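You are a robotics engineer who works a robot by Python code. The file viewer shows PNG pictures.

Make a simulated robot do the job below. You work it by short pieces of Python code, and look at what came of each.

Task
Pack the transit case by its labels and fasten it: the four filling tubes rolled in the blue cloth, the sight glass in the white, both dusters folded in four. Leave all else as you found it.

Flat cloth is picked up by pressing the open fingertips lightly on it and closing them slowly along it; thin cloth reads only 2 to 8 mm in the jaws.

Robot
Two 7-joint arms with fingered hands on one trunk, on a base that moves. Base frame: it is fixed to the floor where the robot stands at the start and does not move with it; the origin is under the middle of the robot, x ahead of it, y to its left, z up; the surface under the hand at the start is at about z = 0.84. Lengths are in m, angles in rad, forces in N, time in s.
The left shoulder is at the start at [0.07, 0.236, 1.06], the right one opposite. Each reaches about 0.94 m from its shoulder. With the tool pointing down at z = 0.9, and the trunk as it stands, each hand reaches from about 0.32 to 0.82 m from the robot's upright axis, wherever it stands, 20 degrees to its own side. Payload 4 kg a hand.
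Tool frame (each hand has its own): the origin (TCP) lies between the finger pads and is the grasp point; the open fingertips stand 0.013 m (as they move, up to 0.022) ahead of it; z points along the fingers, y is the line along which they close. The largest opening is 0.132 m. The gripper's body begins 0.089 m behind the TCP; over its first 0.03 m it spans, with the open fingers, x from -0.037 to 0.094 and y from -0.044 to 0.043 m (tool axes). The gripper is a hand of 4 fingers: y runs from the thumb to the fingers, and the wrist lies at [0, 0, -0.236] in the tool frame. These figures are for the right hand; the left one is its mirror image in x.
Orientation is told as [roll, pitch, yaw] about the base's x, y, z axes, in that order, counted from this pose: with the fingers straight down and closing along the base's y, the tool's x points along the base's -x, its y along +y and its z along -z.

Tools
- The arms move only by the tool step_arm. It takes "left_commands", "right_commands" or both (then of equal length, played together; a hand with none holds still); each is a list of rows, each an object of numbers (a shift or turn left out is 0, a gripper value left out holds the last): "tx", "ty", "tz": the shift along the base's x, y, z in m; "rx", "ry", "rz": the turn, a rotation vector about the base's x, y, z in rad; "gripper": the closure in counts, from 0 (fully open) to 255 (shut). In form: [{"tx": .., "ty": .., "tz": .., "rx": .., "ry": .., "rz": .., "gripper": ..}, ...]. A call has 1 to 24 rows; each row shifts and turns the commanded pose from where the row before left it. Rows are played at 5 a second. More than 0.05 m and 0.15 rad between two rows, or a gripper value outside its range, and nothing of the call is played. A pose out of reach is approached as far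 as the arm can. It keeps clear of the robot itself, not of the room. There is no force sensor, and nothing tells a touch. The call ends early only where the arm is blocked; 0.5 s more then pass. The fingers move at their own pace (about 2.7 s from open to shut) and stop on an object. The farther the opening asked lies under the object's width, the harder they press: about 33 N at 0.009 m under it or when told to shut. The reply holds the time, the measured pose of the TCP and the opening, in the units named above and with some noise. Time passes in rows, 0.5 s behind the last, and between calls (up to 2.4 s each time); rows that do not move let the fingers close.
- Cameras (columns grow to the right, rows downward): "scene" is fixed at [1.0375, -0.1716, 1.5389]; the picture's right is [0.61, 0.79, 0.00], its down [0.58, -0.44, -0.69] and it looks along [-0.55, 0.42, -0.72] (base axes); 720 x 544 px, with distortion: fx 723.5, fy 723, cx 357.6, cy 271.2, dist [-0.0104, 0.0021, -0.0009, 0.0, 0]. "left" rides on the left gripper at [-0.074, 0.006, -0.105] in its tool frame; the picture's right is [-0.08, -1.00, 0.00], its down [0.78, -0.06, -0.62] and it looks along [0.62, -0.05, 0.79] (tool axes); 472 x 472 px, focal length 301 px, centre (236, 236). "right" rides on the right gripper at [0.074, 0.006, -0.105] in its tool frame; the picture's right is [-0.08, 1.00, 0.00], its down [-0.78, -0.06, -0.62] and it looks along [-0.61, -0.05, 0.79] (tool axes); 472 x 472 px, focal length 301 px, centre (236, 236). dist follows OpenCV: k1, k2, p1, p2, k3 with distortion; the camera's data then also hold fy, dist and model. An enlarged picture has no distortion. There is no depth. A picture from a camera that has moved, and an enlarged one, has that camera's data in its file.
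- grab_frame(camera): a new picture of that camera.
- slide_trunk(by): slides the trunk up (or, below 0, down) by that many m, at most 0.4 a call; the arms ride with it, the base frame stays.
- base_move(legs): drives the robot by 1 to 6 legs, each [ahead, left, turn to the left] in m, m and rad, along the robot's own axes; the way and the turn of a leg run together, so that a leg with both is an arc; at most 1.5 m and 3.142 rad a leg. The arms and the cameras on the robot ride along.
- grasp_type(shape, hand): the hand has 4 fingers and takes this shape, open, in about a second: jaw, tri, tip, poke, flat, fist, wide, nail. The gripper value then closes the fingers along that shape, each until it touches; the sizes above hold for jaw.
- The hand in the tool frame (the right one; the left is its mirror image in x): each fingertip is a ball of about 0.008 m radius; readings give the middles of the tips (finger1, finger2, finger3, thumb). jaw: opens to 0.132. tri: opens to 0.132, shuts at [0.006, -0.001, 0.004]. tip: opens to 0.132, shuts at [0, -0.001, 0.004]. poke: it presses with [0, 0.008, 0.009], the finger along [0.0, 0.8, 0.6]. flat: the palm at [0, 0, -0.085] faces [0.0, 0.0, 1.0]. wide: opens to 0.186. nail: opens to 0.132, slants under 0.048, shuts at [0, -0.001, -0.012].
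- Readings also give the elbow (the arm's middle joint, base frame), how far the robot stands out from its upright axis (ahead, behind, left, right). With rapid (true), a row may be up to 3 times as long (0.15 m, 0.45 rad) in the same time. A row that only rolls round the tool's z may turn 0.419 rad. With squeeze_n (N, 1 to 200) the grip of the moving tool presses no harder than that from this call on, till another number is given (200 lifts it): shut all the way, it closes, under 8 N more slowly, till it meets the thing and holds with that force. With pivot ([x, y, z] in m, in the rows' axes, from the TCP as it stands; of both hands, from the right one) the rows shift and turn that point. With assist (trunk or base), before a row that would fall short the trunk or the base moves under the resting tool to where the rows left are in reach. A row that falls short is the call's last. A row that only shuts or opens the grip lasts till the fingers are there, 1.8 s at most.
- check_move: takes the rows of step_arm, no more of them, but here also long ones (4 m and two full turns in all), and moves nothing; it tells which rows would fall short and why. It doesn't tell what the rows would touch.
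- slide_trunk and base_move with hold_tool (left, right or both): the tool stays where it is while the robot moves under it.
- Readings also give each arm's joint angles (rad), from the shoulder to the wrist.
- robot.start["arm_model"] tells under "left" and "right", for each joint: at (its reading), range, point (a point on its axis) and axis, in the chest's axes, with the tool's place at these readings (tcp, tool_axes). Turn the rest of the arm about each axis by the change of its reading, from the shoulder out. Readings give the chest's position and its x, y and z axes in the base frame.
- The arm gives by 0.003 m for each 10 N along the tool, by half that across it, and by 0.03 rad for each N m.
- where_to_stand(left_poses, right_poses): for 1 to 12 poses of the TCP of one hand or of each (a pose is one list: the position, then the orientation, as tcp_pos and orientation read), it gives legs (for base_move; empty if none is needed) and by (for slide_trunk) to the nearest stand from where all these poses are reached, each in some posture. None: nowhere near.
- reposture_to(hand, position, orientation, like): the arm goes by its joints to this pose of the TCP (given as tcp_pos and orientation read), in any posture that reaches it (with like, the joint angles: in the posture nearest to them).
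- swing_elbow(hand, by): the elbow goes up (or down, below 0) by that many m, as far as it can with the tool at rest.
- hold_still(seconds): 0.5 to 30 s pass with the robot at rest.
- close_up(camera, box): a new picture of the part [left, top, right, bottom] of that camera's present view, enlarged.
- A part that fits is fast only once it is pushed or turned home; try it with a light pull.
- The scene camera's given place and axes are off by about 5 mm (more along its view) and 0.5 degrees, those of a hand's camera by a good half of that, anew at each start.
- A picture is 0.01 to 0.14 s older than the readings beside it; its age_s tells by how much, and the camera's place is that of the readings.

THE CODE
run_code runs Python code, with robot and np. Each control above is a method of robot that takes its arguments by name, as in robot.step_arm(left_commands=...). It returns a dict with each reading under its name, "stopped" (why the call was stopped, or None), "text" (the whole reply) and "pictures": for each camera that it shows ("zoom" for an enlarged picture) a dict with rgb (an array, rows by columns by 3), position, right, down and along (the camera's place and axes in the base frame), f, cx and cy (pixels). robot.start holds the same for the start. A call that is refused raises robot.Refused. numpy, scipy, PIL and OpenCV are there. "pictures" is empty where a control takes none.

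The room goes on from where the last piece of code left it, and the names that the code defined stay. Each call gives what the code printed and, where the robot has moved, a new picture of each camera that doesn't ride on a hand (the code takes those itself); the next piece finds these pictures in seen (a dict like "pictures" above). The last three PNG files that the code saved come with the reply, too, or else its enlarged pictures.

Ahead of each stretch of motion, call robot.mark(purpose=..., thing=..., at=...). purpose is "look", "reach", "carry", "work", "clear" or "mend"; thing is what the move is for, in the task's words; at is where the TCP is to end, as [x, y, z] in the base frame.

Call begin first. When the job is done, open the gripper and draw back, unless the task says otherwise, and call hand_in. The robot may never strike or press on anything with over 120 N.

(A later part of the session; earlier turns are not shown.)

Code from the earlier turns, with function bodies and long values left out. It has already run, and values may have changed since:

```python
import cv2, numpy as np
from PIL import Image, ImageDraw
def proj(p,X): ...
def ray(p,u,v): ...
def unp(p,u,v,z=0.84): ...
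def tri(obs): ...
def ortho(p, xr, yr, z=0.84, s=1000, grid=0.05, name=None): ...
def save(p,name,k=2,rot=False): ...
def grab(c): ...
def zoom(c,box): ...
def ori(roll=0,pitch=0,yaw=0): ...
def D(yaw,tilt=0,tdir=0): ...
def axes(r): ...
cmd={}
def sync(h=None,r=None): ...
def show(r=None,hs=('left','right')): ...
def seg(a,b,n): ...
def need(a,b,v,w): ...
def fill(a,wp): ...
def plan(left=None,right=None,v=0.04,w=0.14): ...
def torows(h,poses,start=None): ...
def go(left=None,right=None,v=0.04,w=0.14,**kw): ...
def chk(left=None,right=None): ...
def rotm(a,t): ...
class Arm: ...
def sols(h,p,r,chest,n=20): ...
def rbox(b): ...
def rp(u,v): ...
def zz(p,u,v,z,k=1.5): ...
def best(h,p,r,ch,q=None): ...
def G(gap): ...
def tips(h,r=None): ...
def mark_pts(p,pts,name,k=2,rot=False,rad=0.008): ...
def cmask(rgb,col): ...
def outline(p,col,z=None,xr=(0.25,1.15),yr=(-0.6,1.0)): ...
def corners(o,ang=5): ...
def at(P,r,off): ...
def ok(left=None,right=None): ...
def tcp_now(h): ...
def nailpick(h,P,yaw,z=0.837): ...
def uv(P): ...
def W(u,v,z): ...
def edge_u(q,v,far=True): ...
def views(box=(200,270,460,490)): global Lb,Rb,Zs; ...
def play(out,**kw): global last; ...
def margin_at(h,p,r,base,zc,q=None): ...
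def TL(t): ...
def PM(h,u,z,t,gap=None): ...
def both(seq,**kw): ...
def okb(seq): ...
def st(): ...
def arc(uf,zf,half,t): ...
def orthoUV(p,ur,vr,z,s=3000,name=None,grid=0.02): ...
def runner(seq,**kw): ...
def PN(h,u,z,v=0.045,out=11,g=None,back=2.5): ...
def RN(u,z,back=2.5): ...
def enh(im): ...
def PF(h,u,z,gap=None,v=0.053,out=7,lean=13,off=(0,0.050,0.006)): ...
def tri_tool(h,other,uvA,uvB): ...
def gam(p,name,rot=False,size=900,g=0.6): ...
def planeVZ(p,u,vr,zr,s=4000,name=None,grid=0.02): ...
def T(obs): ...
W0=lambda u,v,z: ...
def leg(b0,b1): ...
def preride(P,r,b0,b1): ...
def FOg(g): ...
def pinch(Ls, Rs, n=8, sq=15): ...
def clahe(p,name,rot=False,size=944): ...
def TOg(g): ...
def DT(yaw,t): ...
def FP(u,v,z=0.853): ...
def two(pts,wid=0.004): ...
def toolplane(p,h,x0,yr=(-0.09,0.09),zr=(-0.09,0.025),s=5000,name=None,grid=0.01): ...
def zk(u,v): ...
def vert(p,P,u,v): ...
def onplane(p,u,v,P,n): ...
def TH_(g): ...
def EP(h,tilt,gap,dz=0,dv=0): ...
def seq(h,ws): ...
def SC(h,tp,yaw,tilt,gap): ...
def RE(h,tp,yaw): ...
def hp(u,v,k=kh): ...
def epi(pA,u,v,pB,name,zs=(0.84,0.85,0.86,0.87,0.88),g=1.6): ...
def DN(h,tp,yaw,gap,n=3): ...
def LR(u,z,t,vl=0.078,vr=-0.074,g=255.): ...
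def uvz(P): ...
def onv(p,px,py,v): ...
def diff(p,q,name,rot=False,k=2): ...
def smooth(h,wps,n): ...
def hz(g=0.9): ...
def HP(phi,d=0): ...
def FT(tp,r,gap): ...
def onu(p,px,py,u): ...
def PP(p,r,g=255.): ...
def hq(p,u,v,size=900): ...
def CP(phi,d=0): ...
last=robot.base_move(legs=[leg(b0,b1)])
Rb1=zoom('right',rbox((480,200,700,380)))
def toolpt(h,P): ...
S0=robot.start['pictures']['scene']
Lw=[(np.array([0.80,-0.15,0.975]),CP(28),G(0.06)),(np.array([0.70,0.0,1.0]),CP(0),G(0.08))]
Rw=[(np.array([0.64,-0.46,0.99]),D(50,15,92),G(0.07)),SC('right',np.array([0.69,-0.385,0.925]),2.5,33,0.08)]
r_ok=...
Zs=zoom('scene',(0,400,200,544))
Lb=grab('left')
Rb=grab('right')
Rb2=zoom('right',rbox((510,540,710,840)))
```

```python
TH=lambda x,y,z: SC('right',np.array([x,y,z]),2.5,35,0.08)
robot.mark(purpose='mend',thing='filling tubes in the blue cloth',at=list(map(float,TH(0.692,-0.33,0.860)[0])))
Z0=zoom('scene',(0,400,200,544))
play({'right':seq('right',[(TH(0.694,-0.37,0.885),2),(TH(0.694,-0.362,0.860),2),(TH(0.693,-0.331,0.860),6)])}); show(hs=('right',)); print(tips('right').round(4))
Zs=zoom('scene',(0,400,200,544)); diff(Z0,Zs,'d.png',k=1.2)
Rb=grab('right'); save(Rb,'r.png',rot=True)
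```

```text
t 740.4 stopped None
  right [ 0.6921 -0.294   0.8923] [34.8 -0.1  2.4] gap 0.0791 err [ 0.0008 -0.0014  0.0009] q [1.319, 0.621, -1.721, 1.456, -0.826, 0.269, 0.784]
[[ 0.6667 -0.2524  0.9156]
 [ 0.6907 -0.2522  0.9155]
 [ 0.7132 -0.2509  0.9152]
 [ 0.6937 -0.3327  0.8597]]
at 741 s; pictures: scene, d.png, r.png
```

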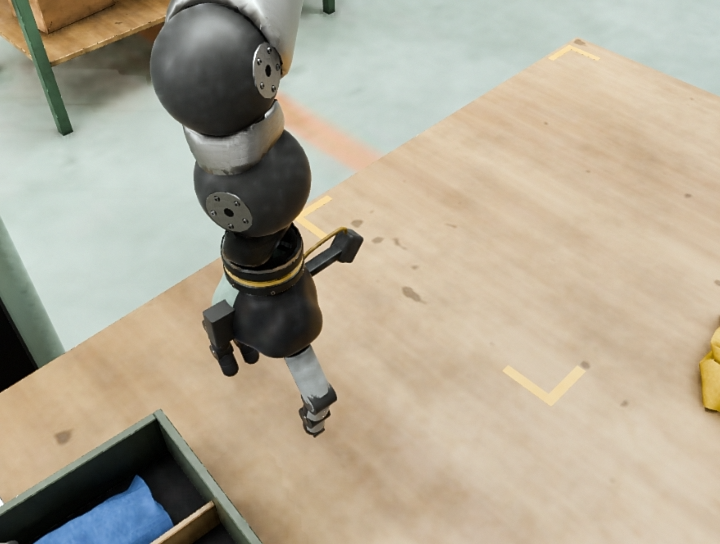

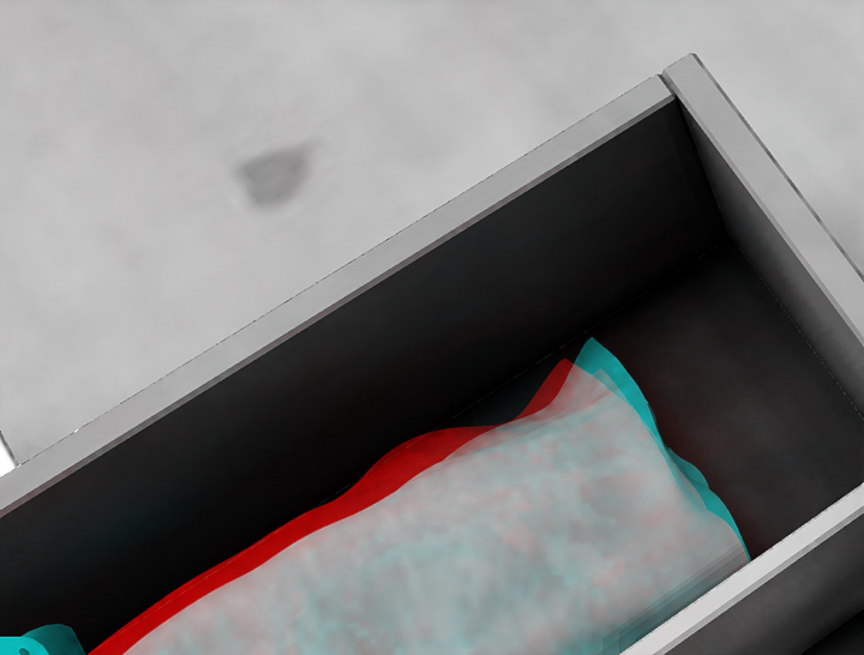

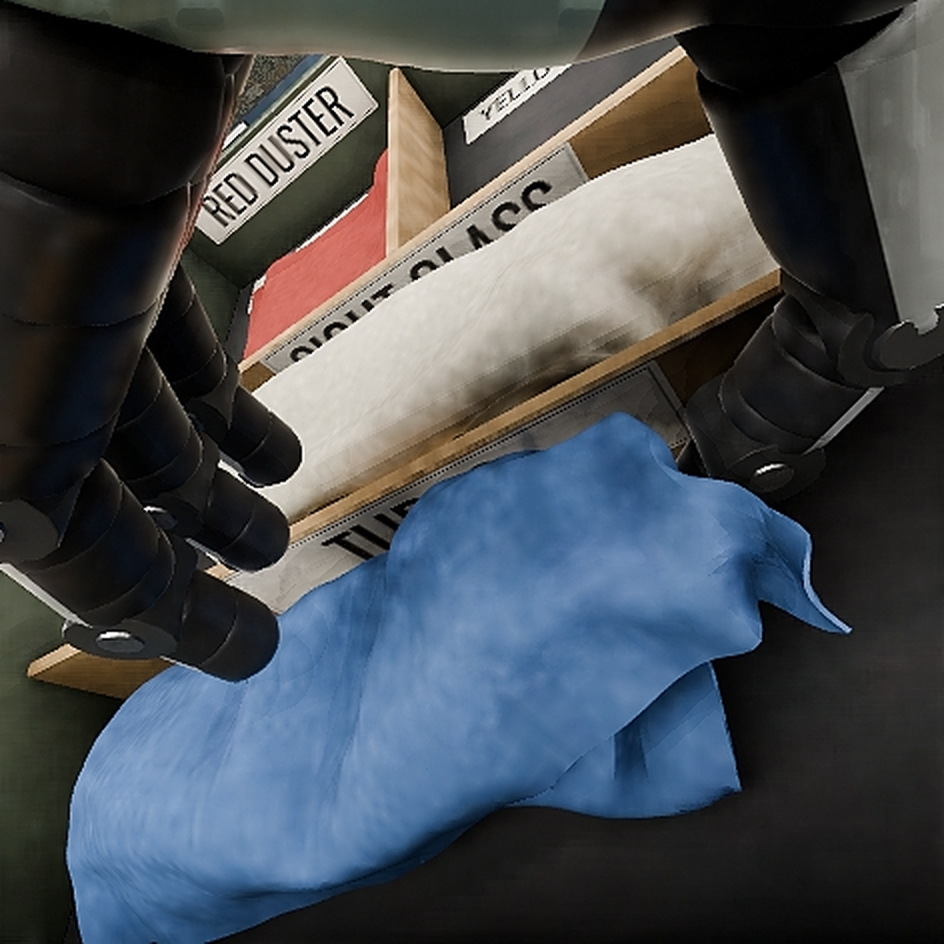

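```python
print('bottom corner',unp(Rb,*rp(741,790),0.854).round(4),'top corner',unp(Rb,*rp(851,631),0.8906).round(4))
print('left corner before/after',unp(Z0,565/1.2,358/1.2,0.86).round(4),unp(Zs,591/1.2,338/1.2,0.86).round(4))
ortho(Rb,(0.60,0.74),(-0.38,-0.08),0.875,3600,0.02,'o.png')
```

```text
bottom corner [ 0.6366 -0.3231  0.854 ] top corner [ 0.648  -0.3505  0.8906]
left corner before/after [ 0.6165 -0.1409  0.86  ] [ 0.6155 -0.1337  0.86  ]
at 741 s; pictures: o.png
```

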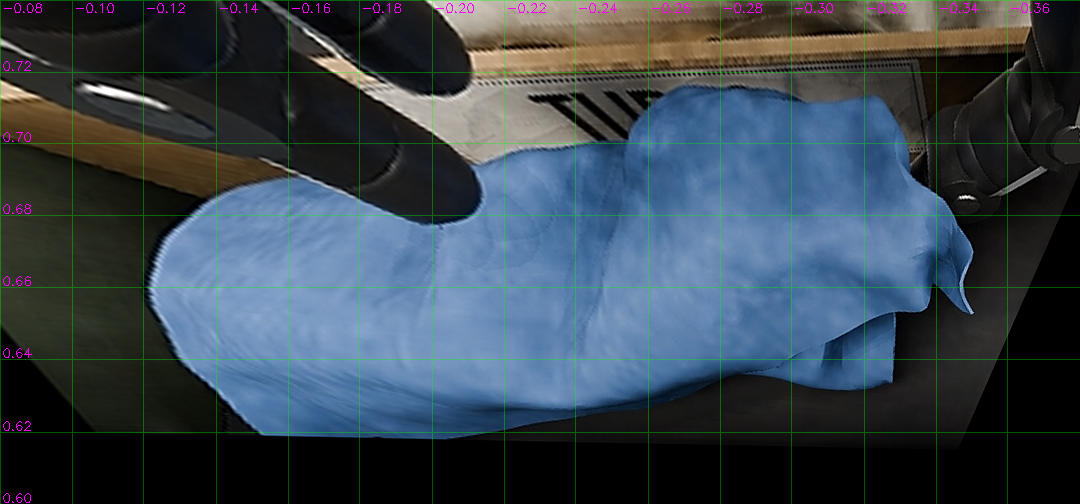

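```python
play({'right':seq('right',[(TH(0.6925,-0.3255,0.860),2)])})
robot.mark(purpose='clear',thing='filling tubes in the blue cloth',at=[0.66,-0.44,0.99])
Rw=[TH(0.694,-0.372,0.866),TH(0.69,-0.40,0.94),(np.array([0.665,-0.44,0.99]),D(45,18,92),G(0.08))]
print(ok(None,Rw))
play({'right':seq('right',[(Rw[0],4),(Rw[1],3),(Rw[2],7)])}); show(hs=('right',))
Rb=grab('right'); save(Rb,'r.png',rot=True)
uu=proj(Rb,np.array([0.68,-0.33,0.865])); print(uu)
Rb3=zoom('right',(int(uu[0]-45),int(uu[1]-45),int(uu[0]+45),int(uu[1]+45))); gam(Rb3,'r2.png',True,size=900,g=0.7)
```

```text
True
t 744.9 stopped None
  right [ 0.666  -0.4398  0.9892] [ 13.5 -12.5  43.6] gap 0.0796 err [ 0.001   0.0002 -0.0008] q [1.709, 0.859, -1.89, 1.731, -1.101, 0.264, 0.101]
[278.1495 173.8594]
at 745 s; pictures: scene, r.png, r2.png
```

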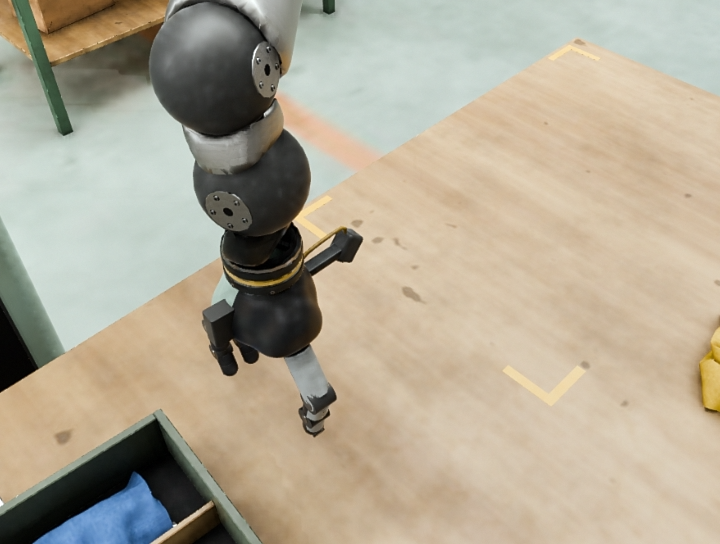

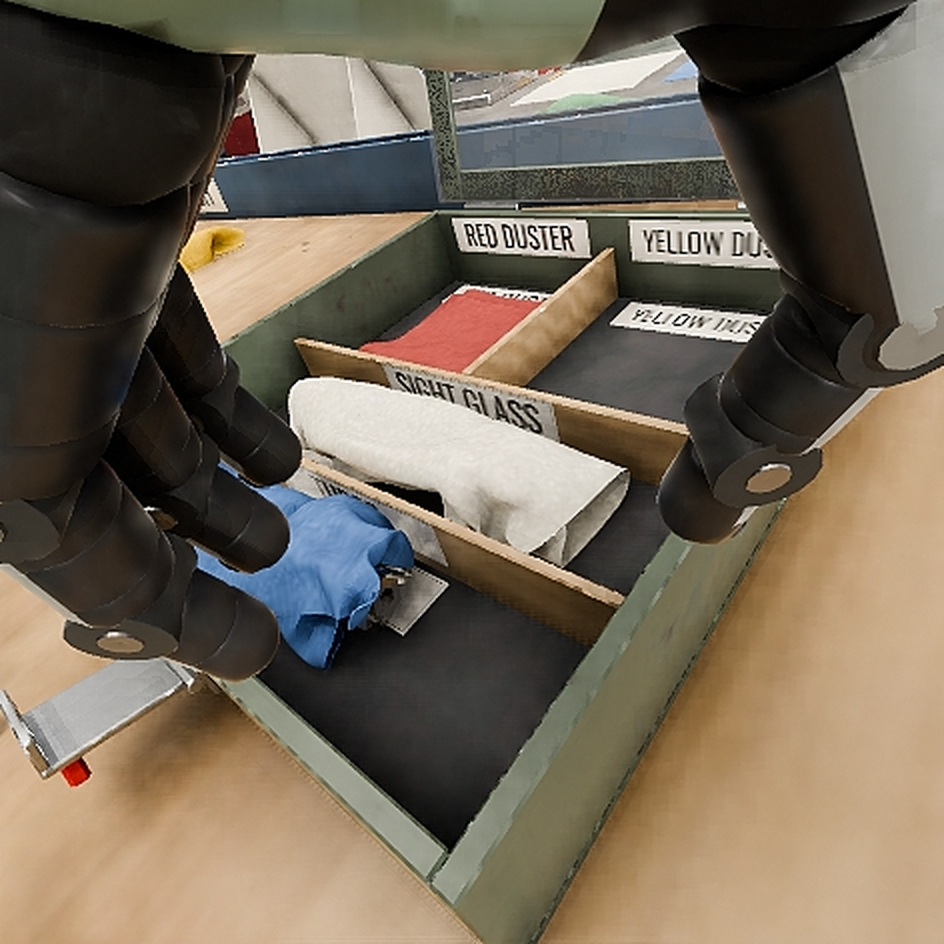

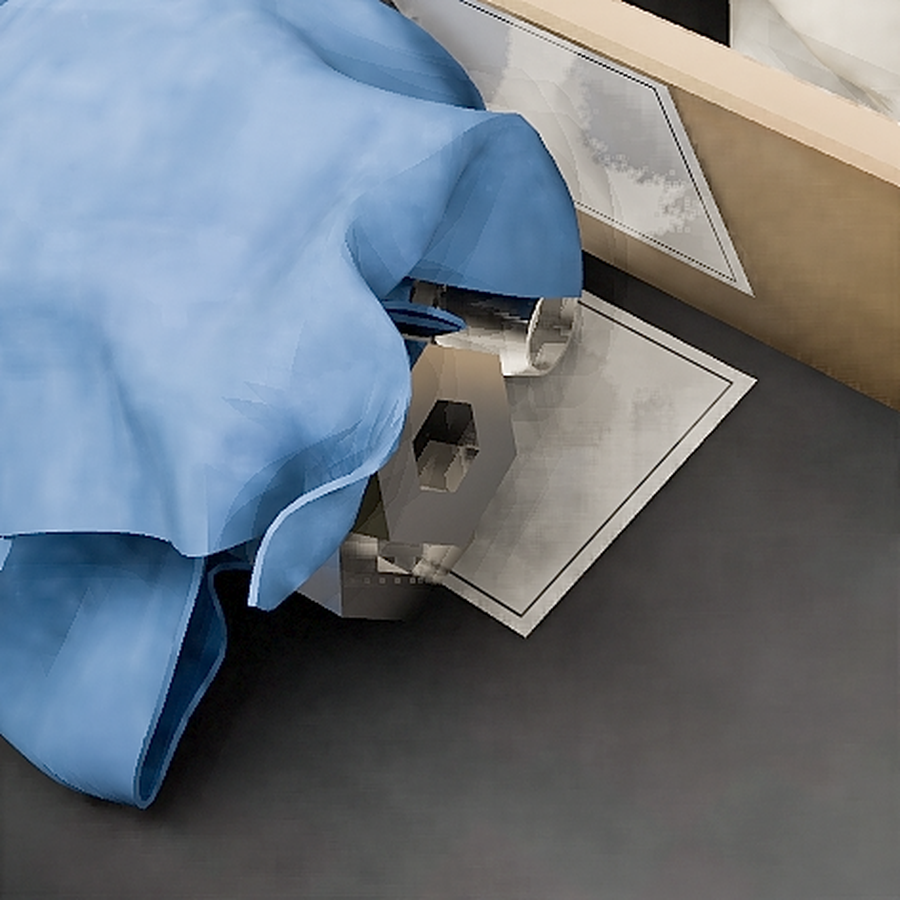

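```python
for n,q_,z in (('tipC',(552,335),0.856),('hexB',(447,445),0.867),('hexA low',(400,617),0.849),('side edge',(582,296),0.86),('side top',(515,115),0.885),('bottom corner',(145,805),0.852),('top corner',(255,603),0.889),('label',(755,380),0.8475),('label',(525,635),0.8475)):
    print(n,unp(Rb3,*hq(Rb3,*q_),z).round(4))
Rlid=Rb
```

```text
tipC [ 0.6979 -0.3214  0.856 ]
hexB [ 0.6789 -0.332   0.867 ]
hexA low [ 0.6684 -0.3274  0.849 ]
side edge [ 0.7014 -0.3241  0.86  ]
side top [ 0.703  -0.3243  0.885 ]
bottom corner [ 0.6403 -0.3242  0.852 ]
top corner [ 0.6522 -0.3495  0.889 ]
label [ 0.7085 -0.3371  0.8475]
label [ 0.6744 -0.3386  0.8475]
at 745 s; pictures: none, as the robot has not moved
```

```python
b0=np.array(last['robot x, y, heading']); b1=np.array([0.10,0.50,0.0])
PL,rL=preride([0.78,0.63,1.0],D(90,28,0),b0,b1); PR,rR=preride([0.78,0.37,1.0],D(90,28,0),b0,b1)
Lw=[(PL,rL,G(0.10))]; Rw=[(PR,rR,G(0.10))]
r_ok=ok(Lw,Rw); print(r_ok,PL,PR); assert r_ok is True
robot.mark(purpose='reach',thing='yellow duster',at=[0.9,0.5,0.87])
play({'left':smooth('left',Lw,11),'right':smooth('right',Rw,11)})
Rcase=grab('right'); Lcase=grab('left')
last=robot.base_move(legs=[leg(b0,b1)]); sync('left'); sync('right')
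show(); print(last['robot x, y, heading'],last['chest position'])
views((600,290,720,440))
```

```text
True [ 0.8106 -0.0977  1.    ] [ 0.8073 -0.3576  1.    ]
Traceback (most recent call last):
  File "code289", line 6, in <module>
    play({'left':smooth('left',Lw,11),'right':smooth('right',Rw,11)})
    ~~~~^^^^^^^^^^^^^^^^^^^^^^^^^^^^^^^^^^^^^^^^^^^^^^^^^^^^^^^^^^^^^
  File "code43", line 9, in play
    r=robot.step_arm(**args,**kw); last=r
Refused: row 6 steps farther than a row can; nothing moved
at 745 s; pictures: scene
```

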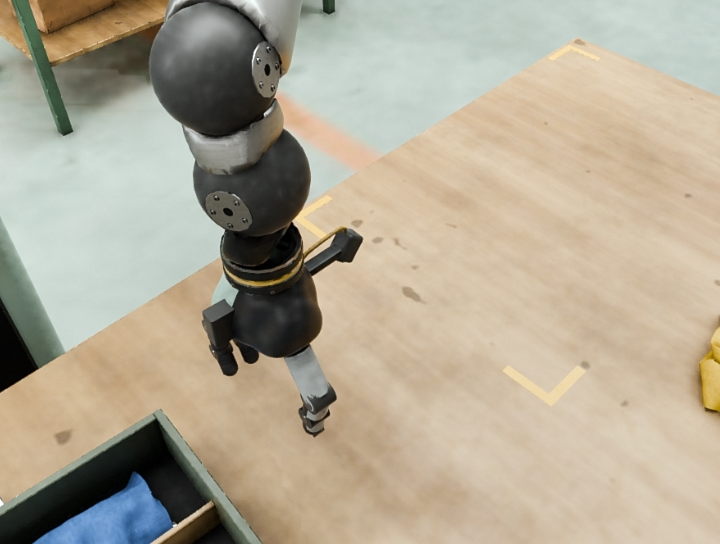

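```python
def flow(left=None,right=None,n=4,vmax=0.048,wmax=0.146,check=True,**kw):
    Wp={h:w for h,w in(('left',left),('right',right)) if w is not None}
    if check:
        m=max(len(w) for w in Wp.values())
        o=ok(*[ (list(Wp[h])+[Wp[h][-1]]*(m-len(Wp[h]))) if h in Wp else None for h in('left','right')])
        if o is not True: raise RuntimeError(o)
    while True:
        out={h:smooth(h,w,n) for h,w in Wp.items()}; good=True
        for h,rows in out.items():
            prev=cmd[h]
            for r_ in rows:
                if np.linalg.norm(r_[0]-prev[0])>vmax or (r_[1]*prev[1].inv()).magnitude()>wmax: good=False
                prev=r_
        if good: break
        n+=1
    return play(out,**kw)
robot.mark(purpose='reach',thing='yellow duster',at=[0.9,0.5,0.87])
flow(Lw,Rw)
Rcase=grab('right'); Lcase=grab('left')
last=robot.base_move(legs=[leg(b0,b1)]); sync('left'); sync('right')
show(); print(last['robot x, y, heading'],last['chest position'])
views((600,290,720,440))
```

```text
t 752.2 stopped None
  left [0.766  0.6381 0.9997] [-28.    0.2  91.4] gap 0.098 err [0. 0. 0.] q [1.773, 0.445, -2.026, 1.597, -0.993, -0.274, -0.438]
  right [0.7727 0.3801 1.0021] [-28.1   0.1  91.4] gap 0.0982 err [0. 0. 0.] q [1.778, 0.421, -2.033, 1.585, -0.991, -0.269, -0.428]
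[0.0896, 0.491, 0.022] [0.0953, 0.4907, 1.3291]
at 752 s; pictures: scene, r.png, l.png, z.png
```

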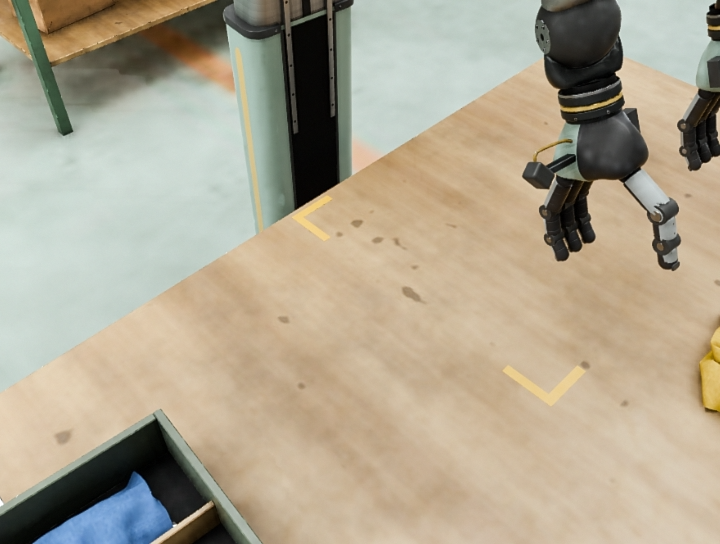

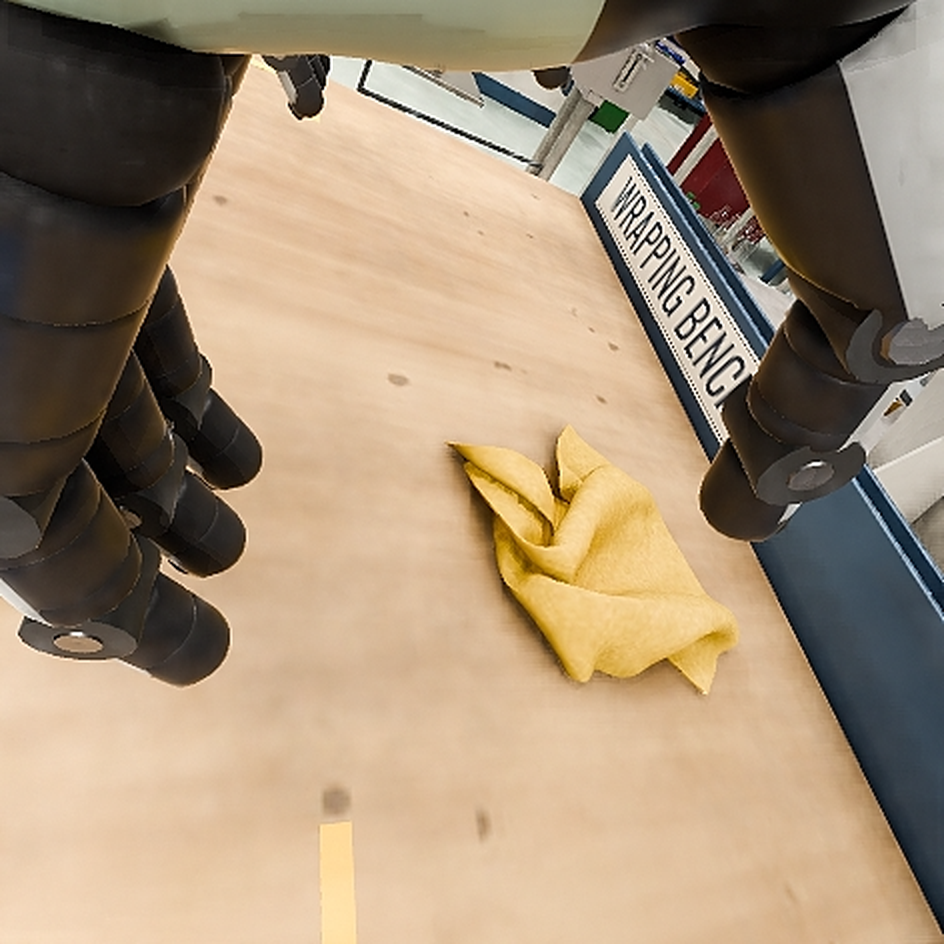

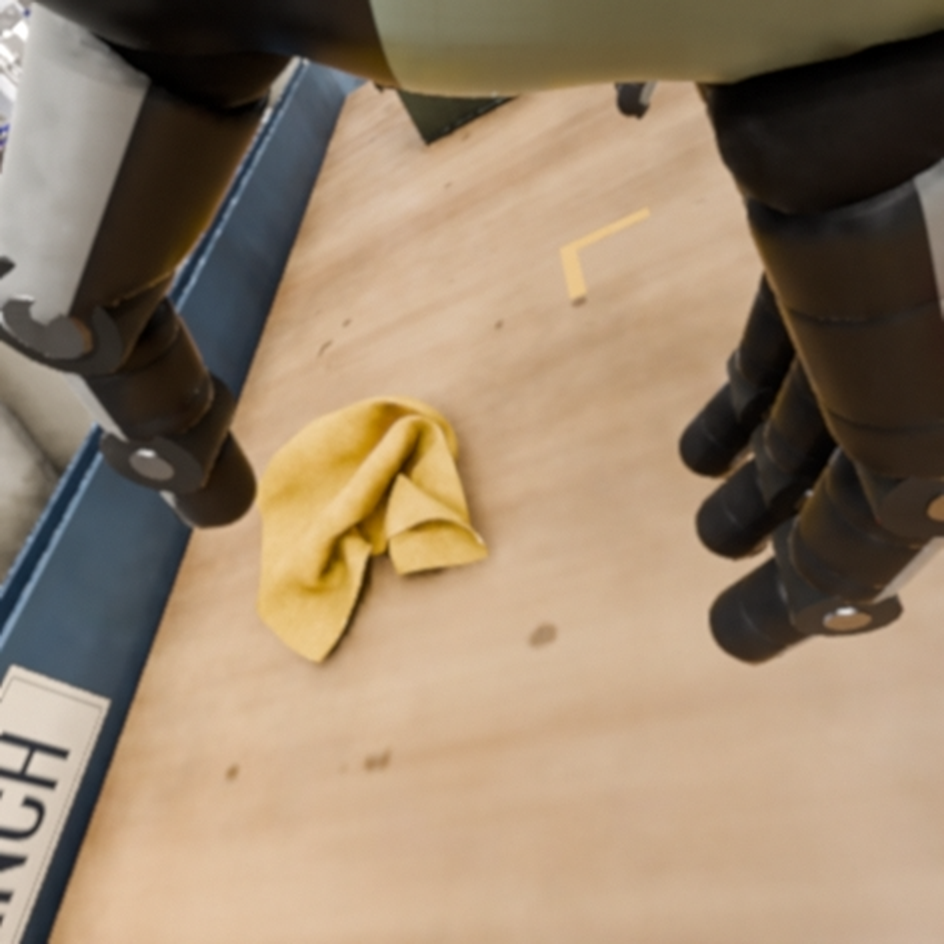

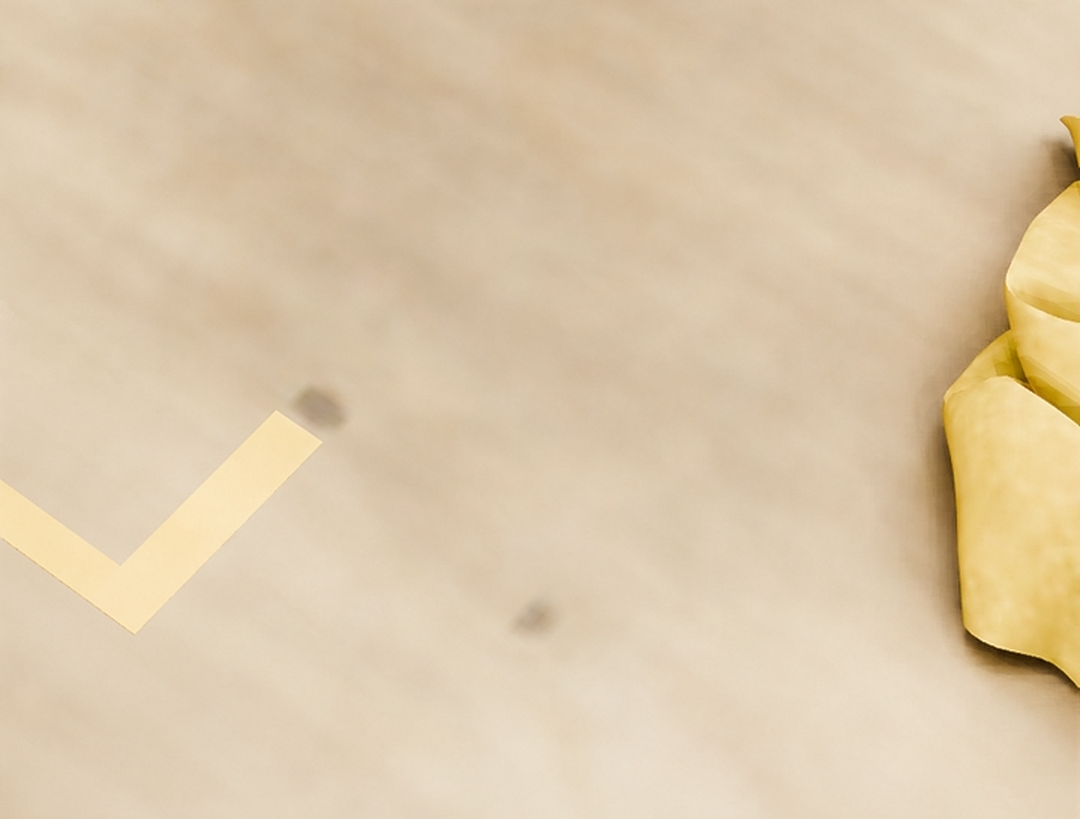

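```python
Ry=zoom('right',rbox((430,400,760,720))); gam(Ry,'r.png',True,size=1000,g=1.5)
Ly=zoom('left',rbox((230,380,510,680))); gam(Ly,'l.png',True,size=1000,g=1.5)
a=ortho(Ry,(0.80,1.04),(0.40,0.66),0.855,2400,0.02); b=ortho(Ly,(0.80,1.04),(0.40,0.66),0.855,2400,0.02)
Image.fromarray(np.hstack([b,a])).save('o.png')
```

```text
at 752 s; pictures: r.png, l.png, o.png
```

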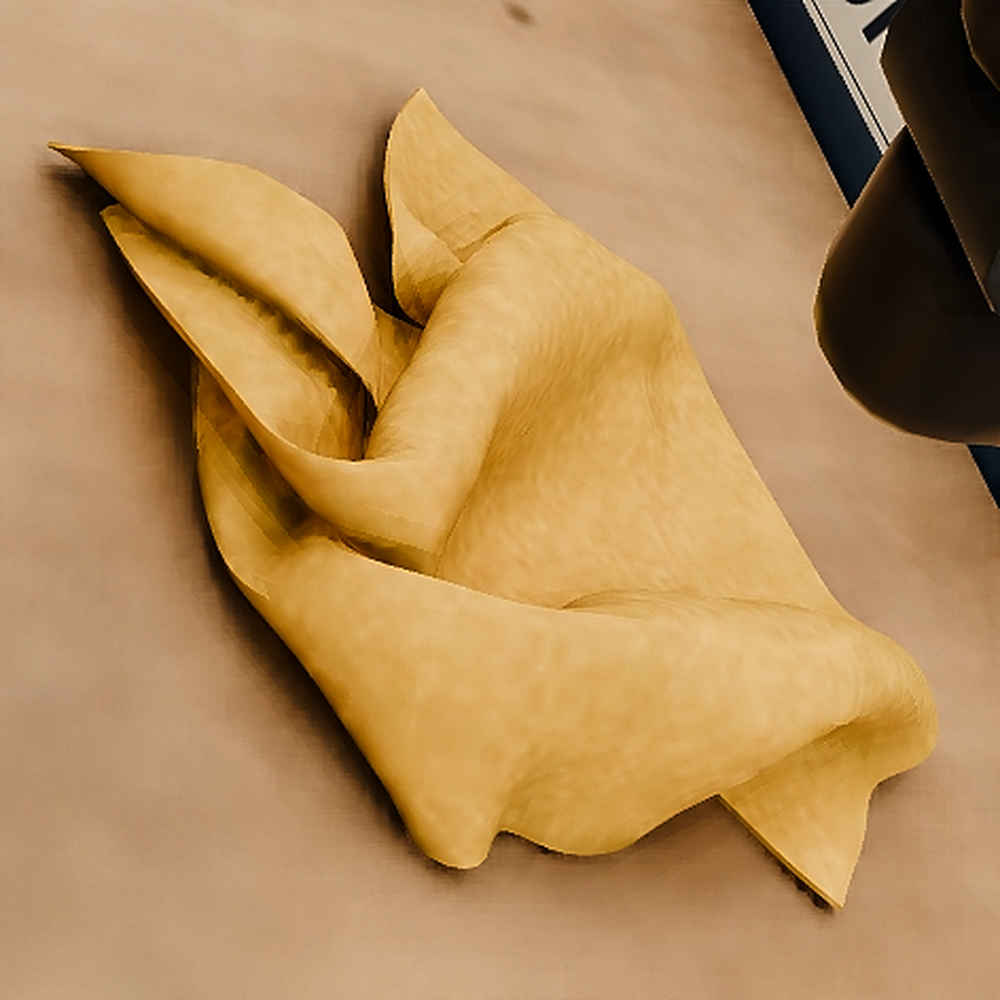

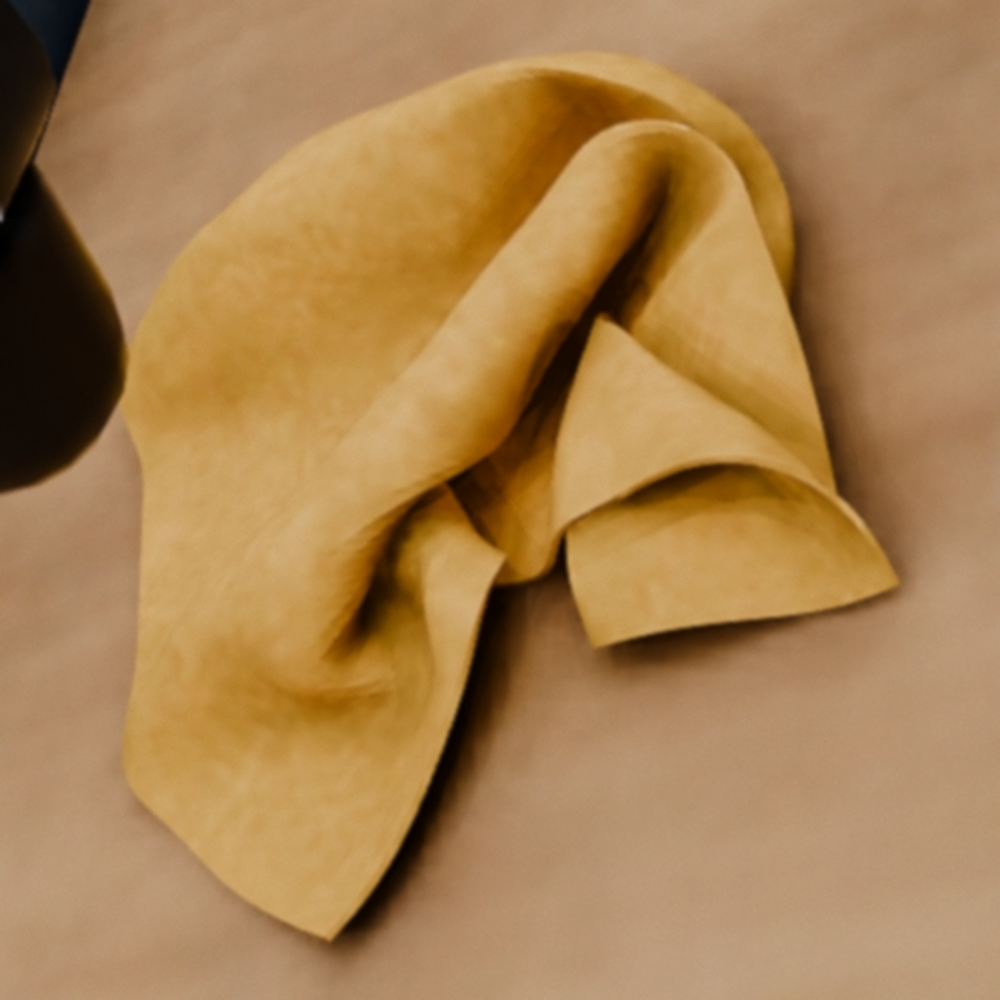

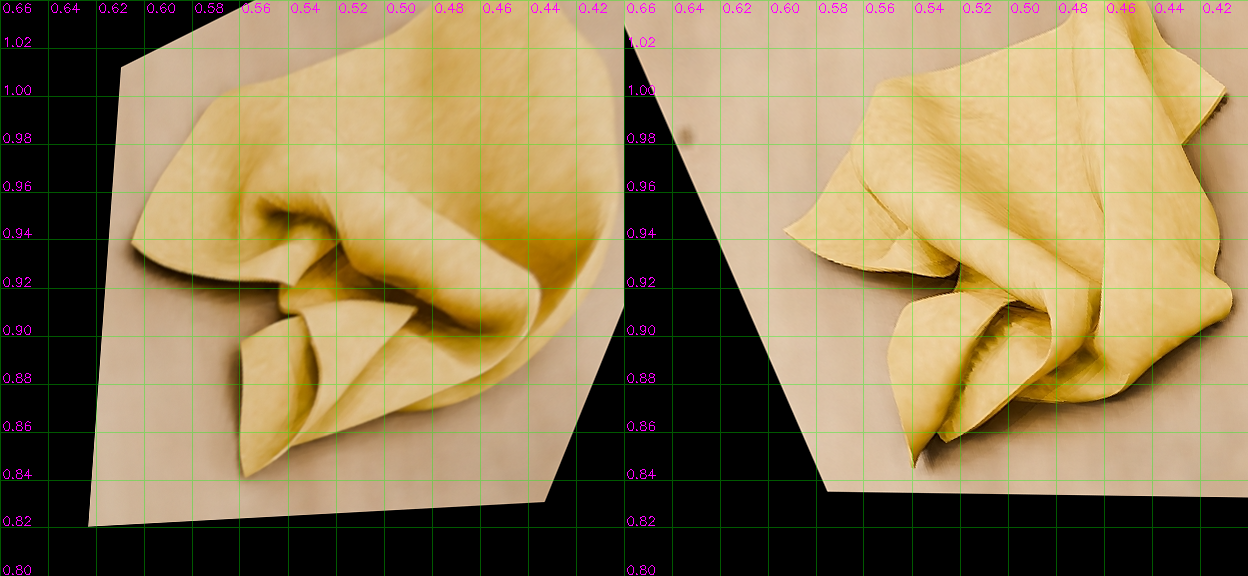

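```python
def TY(r,l,n):
    print(n,end=' '); return T([(Ry,*hq(Ry,*r,1000)),(Ly,*hq(Ly,*l,1000))])
cb=TY((421,88),(330,940),'b')
k1=TY((49,144),(899,582),'near tip')
k2=TY((378,410),(603,315),'c?')
k3=TY((392,225),(503,555),'kink')
k4=TY((102,212),(835,490),'near2')
k5=TY((425,326),(445,483),'into fold')
```

```text
b [0.9488 0.6012 0.8473] [ 0.6317 -0.4326] [0.0017 0.0017]
near tip [0.8491 0.5498 0.844 ] [ 0.5263 -0.4711] [0.0016 0.0016]
c? [0.9083 0.4906 0.8603] [ 0.5776 -0.5372] [0.0018 0.0018]
kink [0.9201 0.5398 0.8599] [ 0.5955 -0.4899] [0.0022 0.0022]
near2 [0.8594 0.5325 0.848 ] [ 0.5344 -0.4896] [0.0005 0.0005]
into fold [0.9336 0.5212 0.8567] [ 0.6066 -0.51  ] [0.0031 0.0031]
at 752 s; pictures: none, as the robot has not moved
```

```python
def AZ(phi,az): return D(90+az,phi,az)
dz=lambda a: np.array([np.cos(np.radians(a)),np.sin(np.radians(a)),0])
Pl=np.array([0.939,0.584,0]); az=-25
for phi in (42,48):
    Lw=[FT(Pl-0.045*dz(az)+[0,0,0.89],AZ(phi,az),0.036),FT(Pl-0.028*dz(az)+[0,0,0.8495],AZ(phi,az),0.036),FT(Pl+0.02*dz(az)+[0,0,0.8495],AZ(phi,az),0.036)]
    print(phi,ok(Lw))
    for zc in (1.33,1.27,1.21):
        q=np.array(last['left_joint angles']); ms=[]
        for w in Lw:
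            q,m=margin_at('left',w[0],w[1],last['robot x, y, heading'],zc,q); ms.append((round(float(m),2),round(float(q[3]),2)))
        print(zc,ms)
```

```text
42 left hand would fall short: row 3 (row 3: joint 3 at its end (1 is at the shoulder); short by 0.034 m and 0.0 rad; the last pose is in reach with the 
1.33 [(0.67, 0.79), (0.34, 0.38), (-0.04, 0.43)]
1.27 [(0.74, 0.93), (0.61, 0.68), (-0.1, 0.03)]
1.21 [(0.76, 1.01), (0.68, 0.82), (0.21, 0.25)]
48 left hand would fall short: row 3 (row 3: the arm is stretched; short by 0.022 m and 0.0 rad; the last pose is in reach with the trunk moved by -0.05 
1.33 [(0.75, 0.92), (0.59, 0.62), (-0.02, 0.03)]
1.27 [(0.82, 1.06), (0.71, 0.84), (0.16, 0.19)]
1.21 [(0.85, 1.14), (0.77, 0.97), (0.49, 0.53)]
at 752 s; pictures: scene
```

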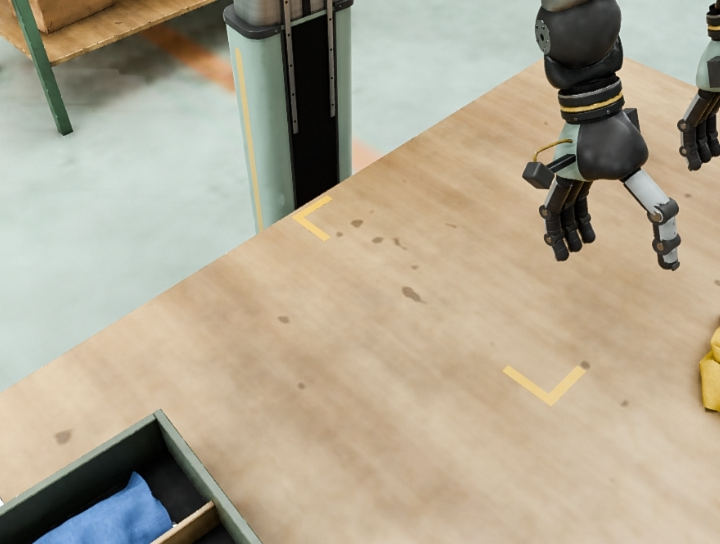

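```python
robot.mark(purpose='reach',thing='yellow duster',at=[0.955,0.575,0.858])
last=robot.base_move(legs=[[0.068,0.0,0.0]]); sync('left'); sync('right'); print(last['robot x, y, heading'],last['stands out'])
phi=44
Lw=[FT(Pl-0.045*dz(az)+[0,0,0.90],AZ(phi-3,az),0.04),FT(Pl-0.026*dz(az)+[0,0,0.853],AZ(phi,az),0.036)]
print(ok(Lw+[FT(Pl+0.02*dz(az)+[0,0,0.8495],AZ(phi,az),0.036)]))
flow(Lw,None,n=9); show(); print(tips('left').round(4))
Lb=grab('left'); save(Lb,'l.png',rot=True); Rb=grab('right'); save(Rb,'r.png',rot=True)
```

```text
[0.1571, 0.493, 0.025] [0.748, 0.288, 0.441, 0.432]
True
t 756.2 stopped None
  left [0.9298 0.5888 0.8707] [-43.8   0.1  65.1] gap 0.0381 err [ 0.0006  0.0002 -0.004 ] q [1.431, 0.346, -2.161, 1.145, -0.227, -0.195, -1.175]
  right [0.8425 0.3819 1.0009] [-28.1   0.2  91.6] gap 0.0982 err [-0.0005 -0.0001  0.0005] q [1.78, 0.421, -2.033, 1.587, -0.991, -0.269, -0.426]
[[0.9249 0.6163 0.8487]
 [0.9155 0.5952 0.8493]
 [0.9055 0.5751 0.8491]
 [0.9511 0.579  0.8893]]
at 756 s; pictures: scene, l.png, r.png
```

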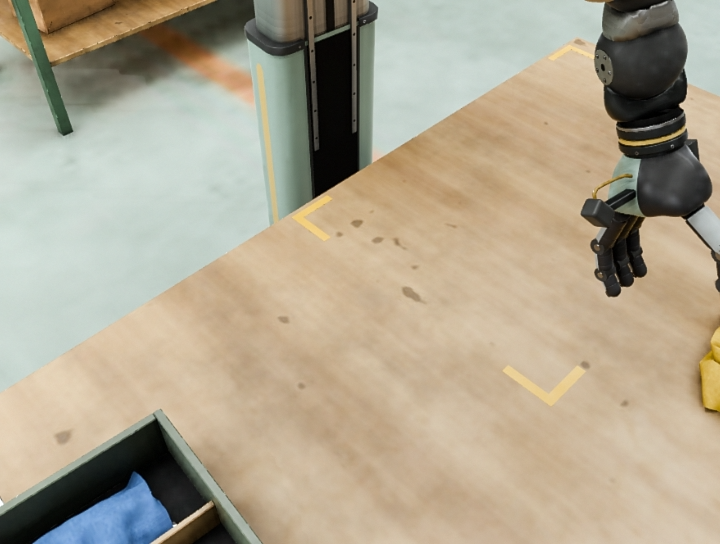

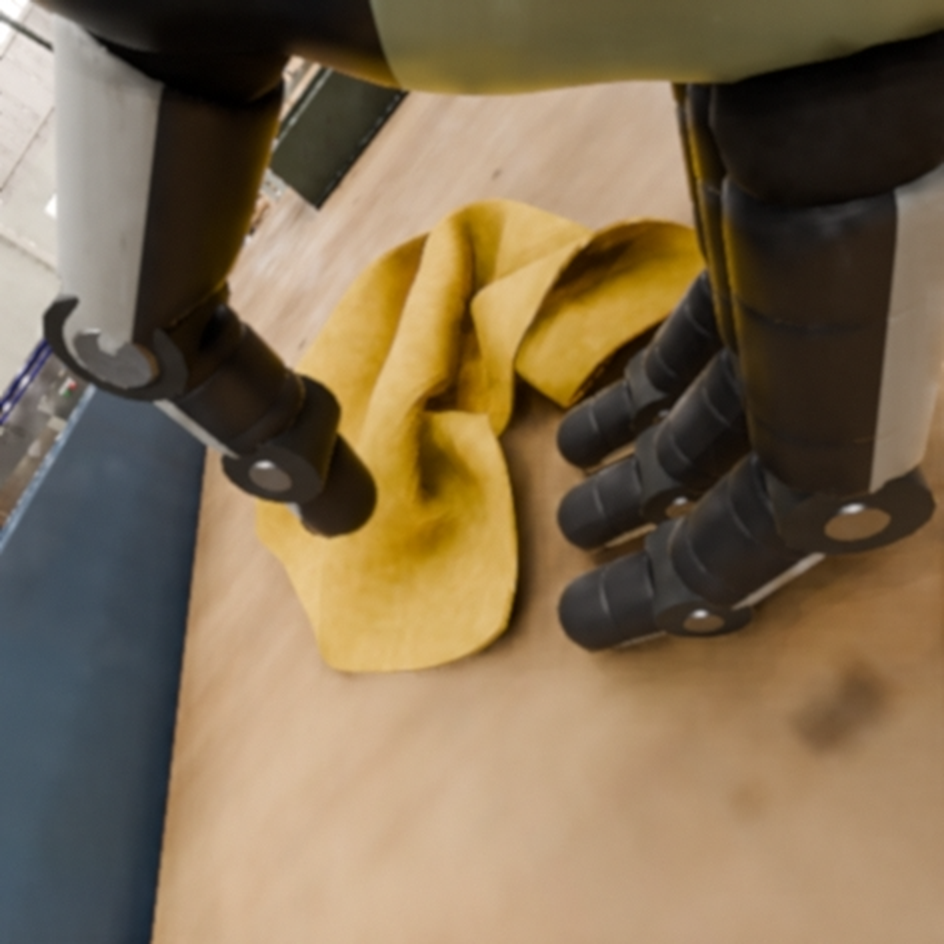

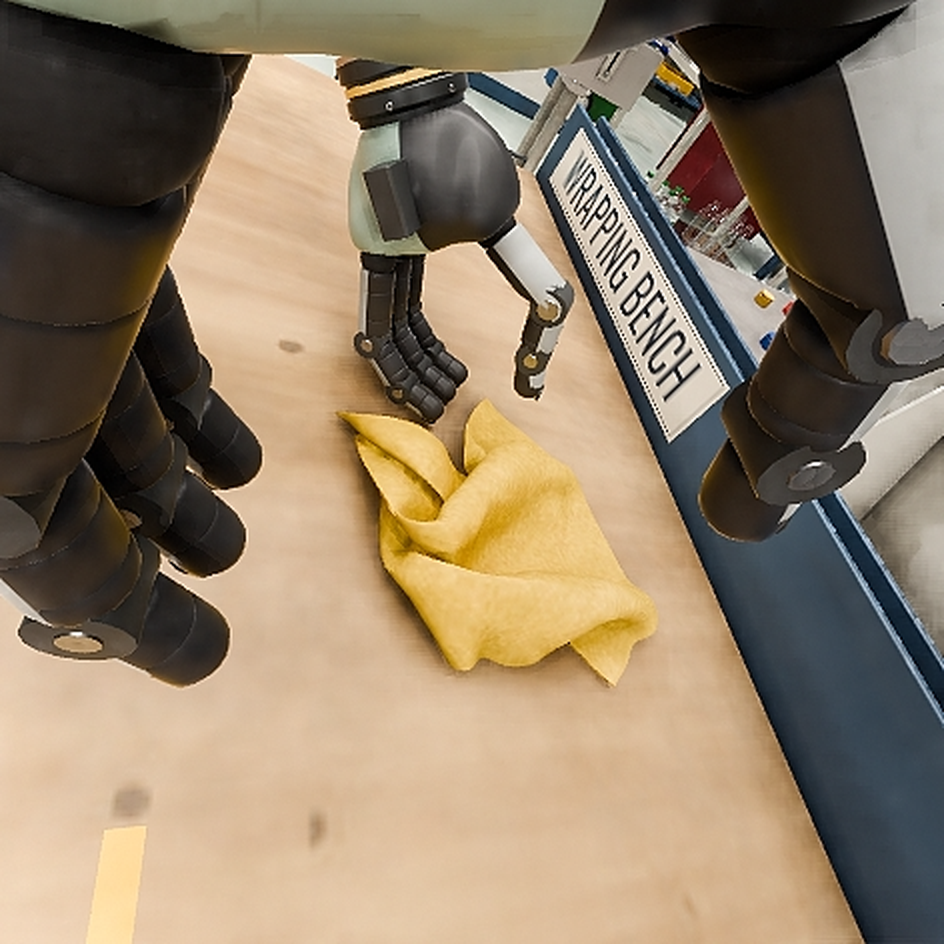

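```python
T([(Ry,*hq(Ry,421,88,1000)),(Ly,*hq(Ly,330,940,1000)),(Lb,*rp(505,628))])
T([(Ry,*hq(Ry,392,225,1000)),(Lb,*rp(490,415))])
Ls=[(FT(Pl+0.017*dz(az)+[0,0,0.8528],AZ(phi,az),0.028),7)]
play({'left':seq('left',Ls)},squeeze_n=12); show(hs=('left',)); print(tips('left').round(4))
Lb=grab('left'); save(Lb,'l.png',rot=True); gam(zoom('right',rbox((330,280,680,560))),'r.png',True,size=900,g=1.3)
```

```text
[0.9478 0.6015 0.8467] [ 0.6307 -0.4322] [0.0029 0.0006 0.0024]
[0.9236 0.5449 0.8554] [ 0.5997 -0.4853] [0.0025 0.0025]
t 758.1 stopped None
  left [0.9649 0.5716 0.8725] [-43.8   0.2  65.1] gap 0.0291 err [-0.0007  0.      0.0008] q [1.393, 0.227, -2.138, 0.916, -0.255, -0.084, -1.176]
[[0.9639 0.5973 0.8537]
 [0.9529 0.5763 0.854 ]
 [0.9442 0.5559 0.8538]
 [0.9823 0.5636 0.8865]]
at 758 s; pictures: scene, l.png, r.png
```

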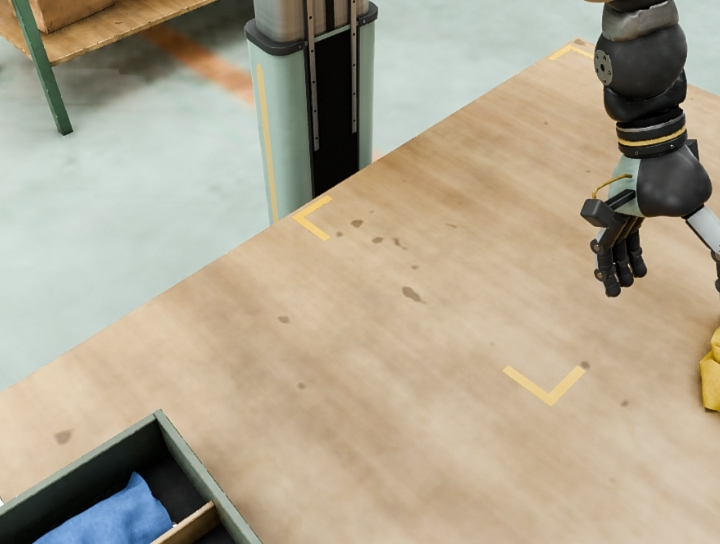

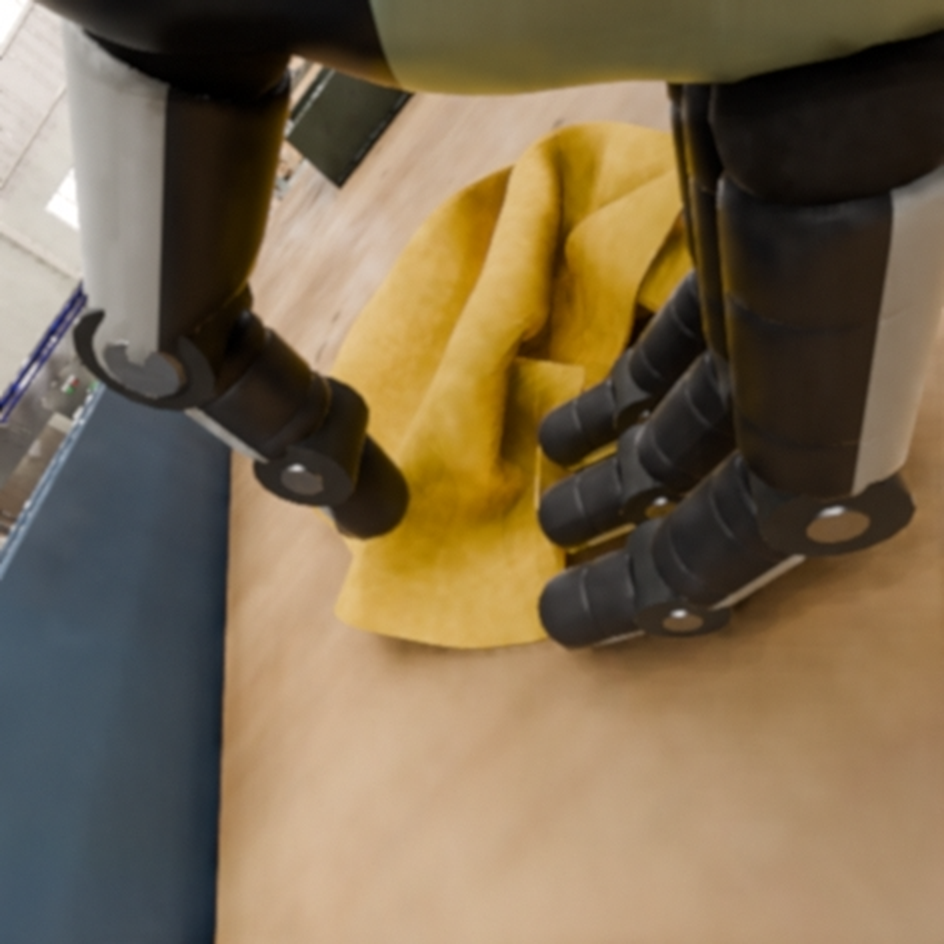

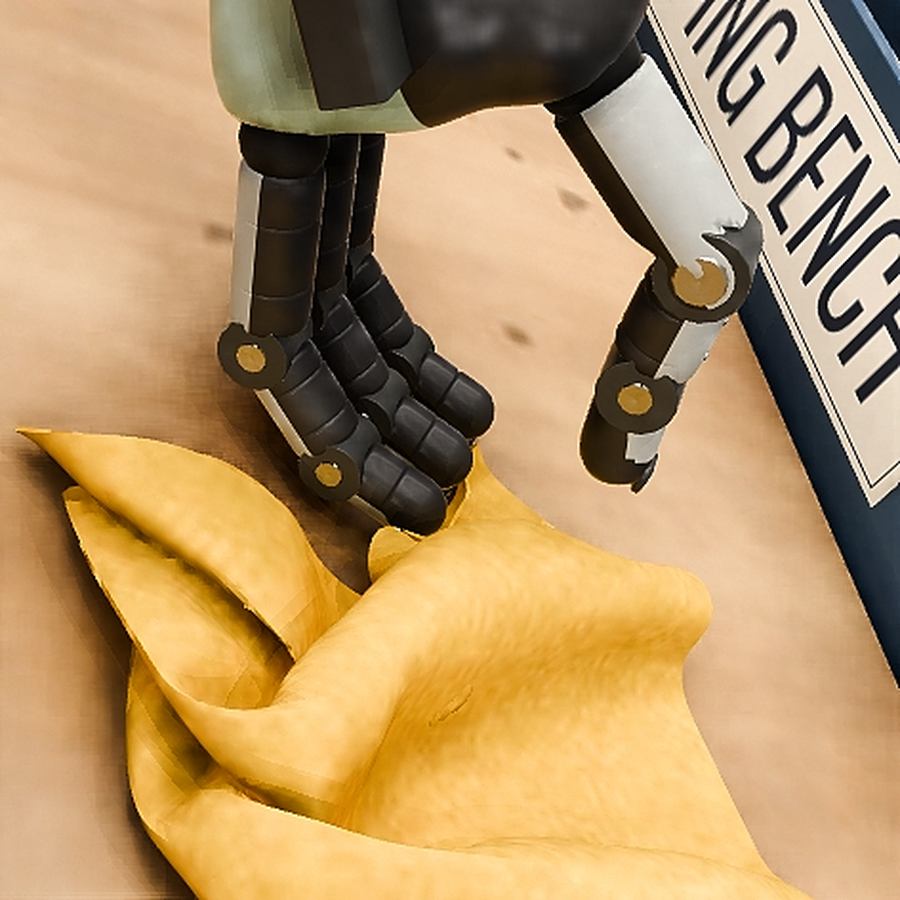

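```python
Ls=[(FT(Pl+0.003*dz(az)+[0,0,0.850],AZ(phi,az),0.028),2),(FT(Pl+0.003*dz(az)+[0,0,0.8455],AZ(phi,az),0.028),2),(FT(Pl+0.03*dz(az)+[0,0,0.8455],AZ(phi,az),0.028),5)]
r_ok=ok([w for w,n in Ls]); print(r_ok); assert r_ok is True
robot.mark(purpose='mend',thing='yellow duster',at=list(map(float,Ls[-1][0][0])))
play({'left':seq('left',Ls)},squeeze_n=12); show(hs=('left',)); print(tips('left').round(4))
Lb=grab('left'); save(Lb,'l.png',rot=True); gam(zoom('right',rbox((330,280,680,560))),'r.png',True,size=900,g=1.3)
```

```text
True
t 760.3 stopped None
  left [0.9767 0.5684 0.8668] [-43.7   0.1  65.1] gap 0.0275 err [-0.0007  0.0023  0.0024] q [1.358, 0.168, -2.133, 0.789, -0.26, -0.024, -1.189]
[[0.9755 0.594  0.8469]
 [0.9647 0.5732 0.8483]
 [0.9562 0.5525 0.8474]
 [0.9941 0.5603 0.8807]]
at 760 s; pictures: scene, l.png, r.png
```

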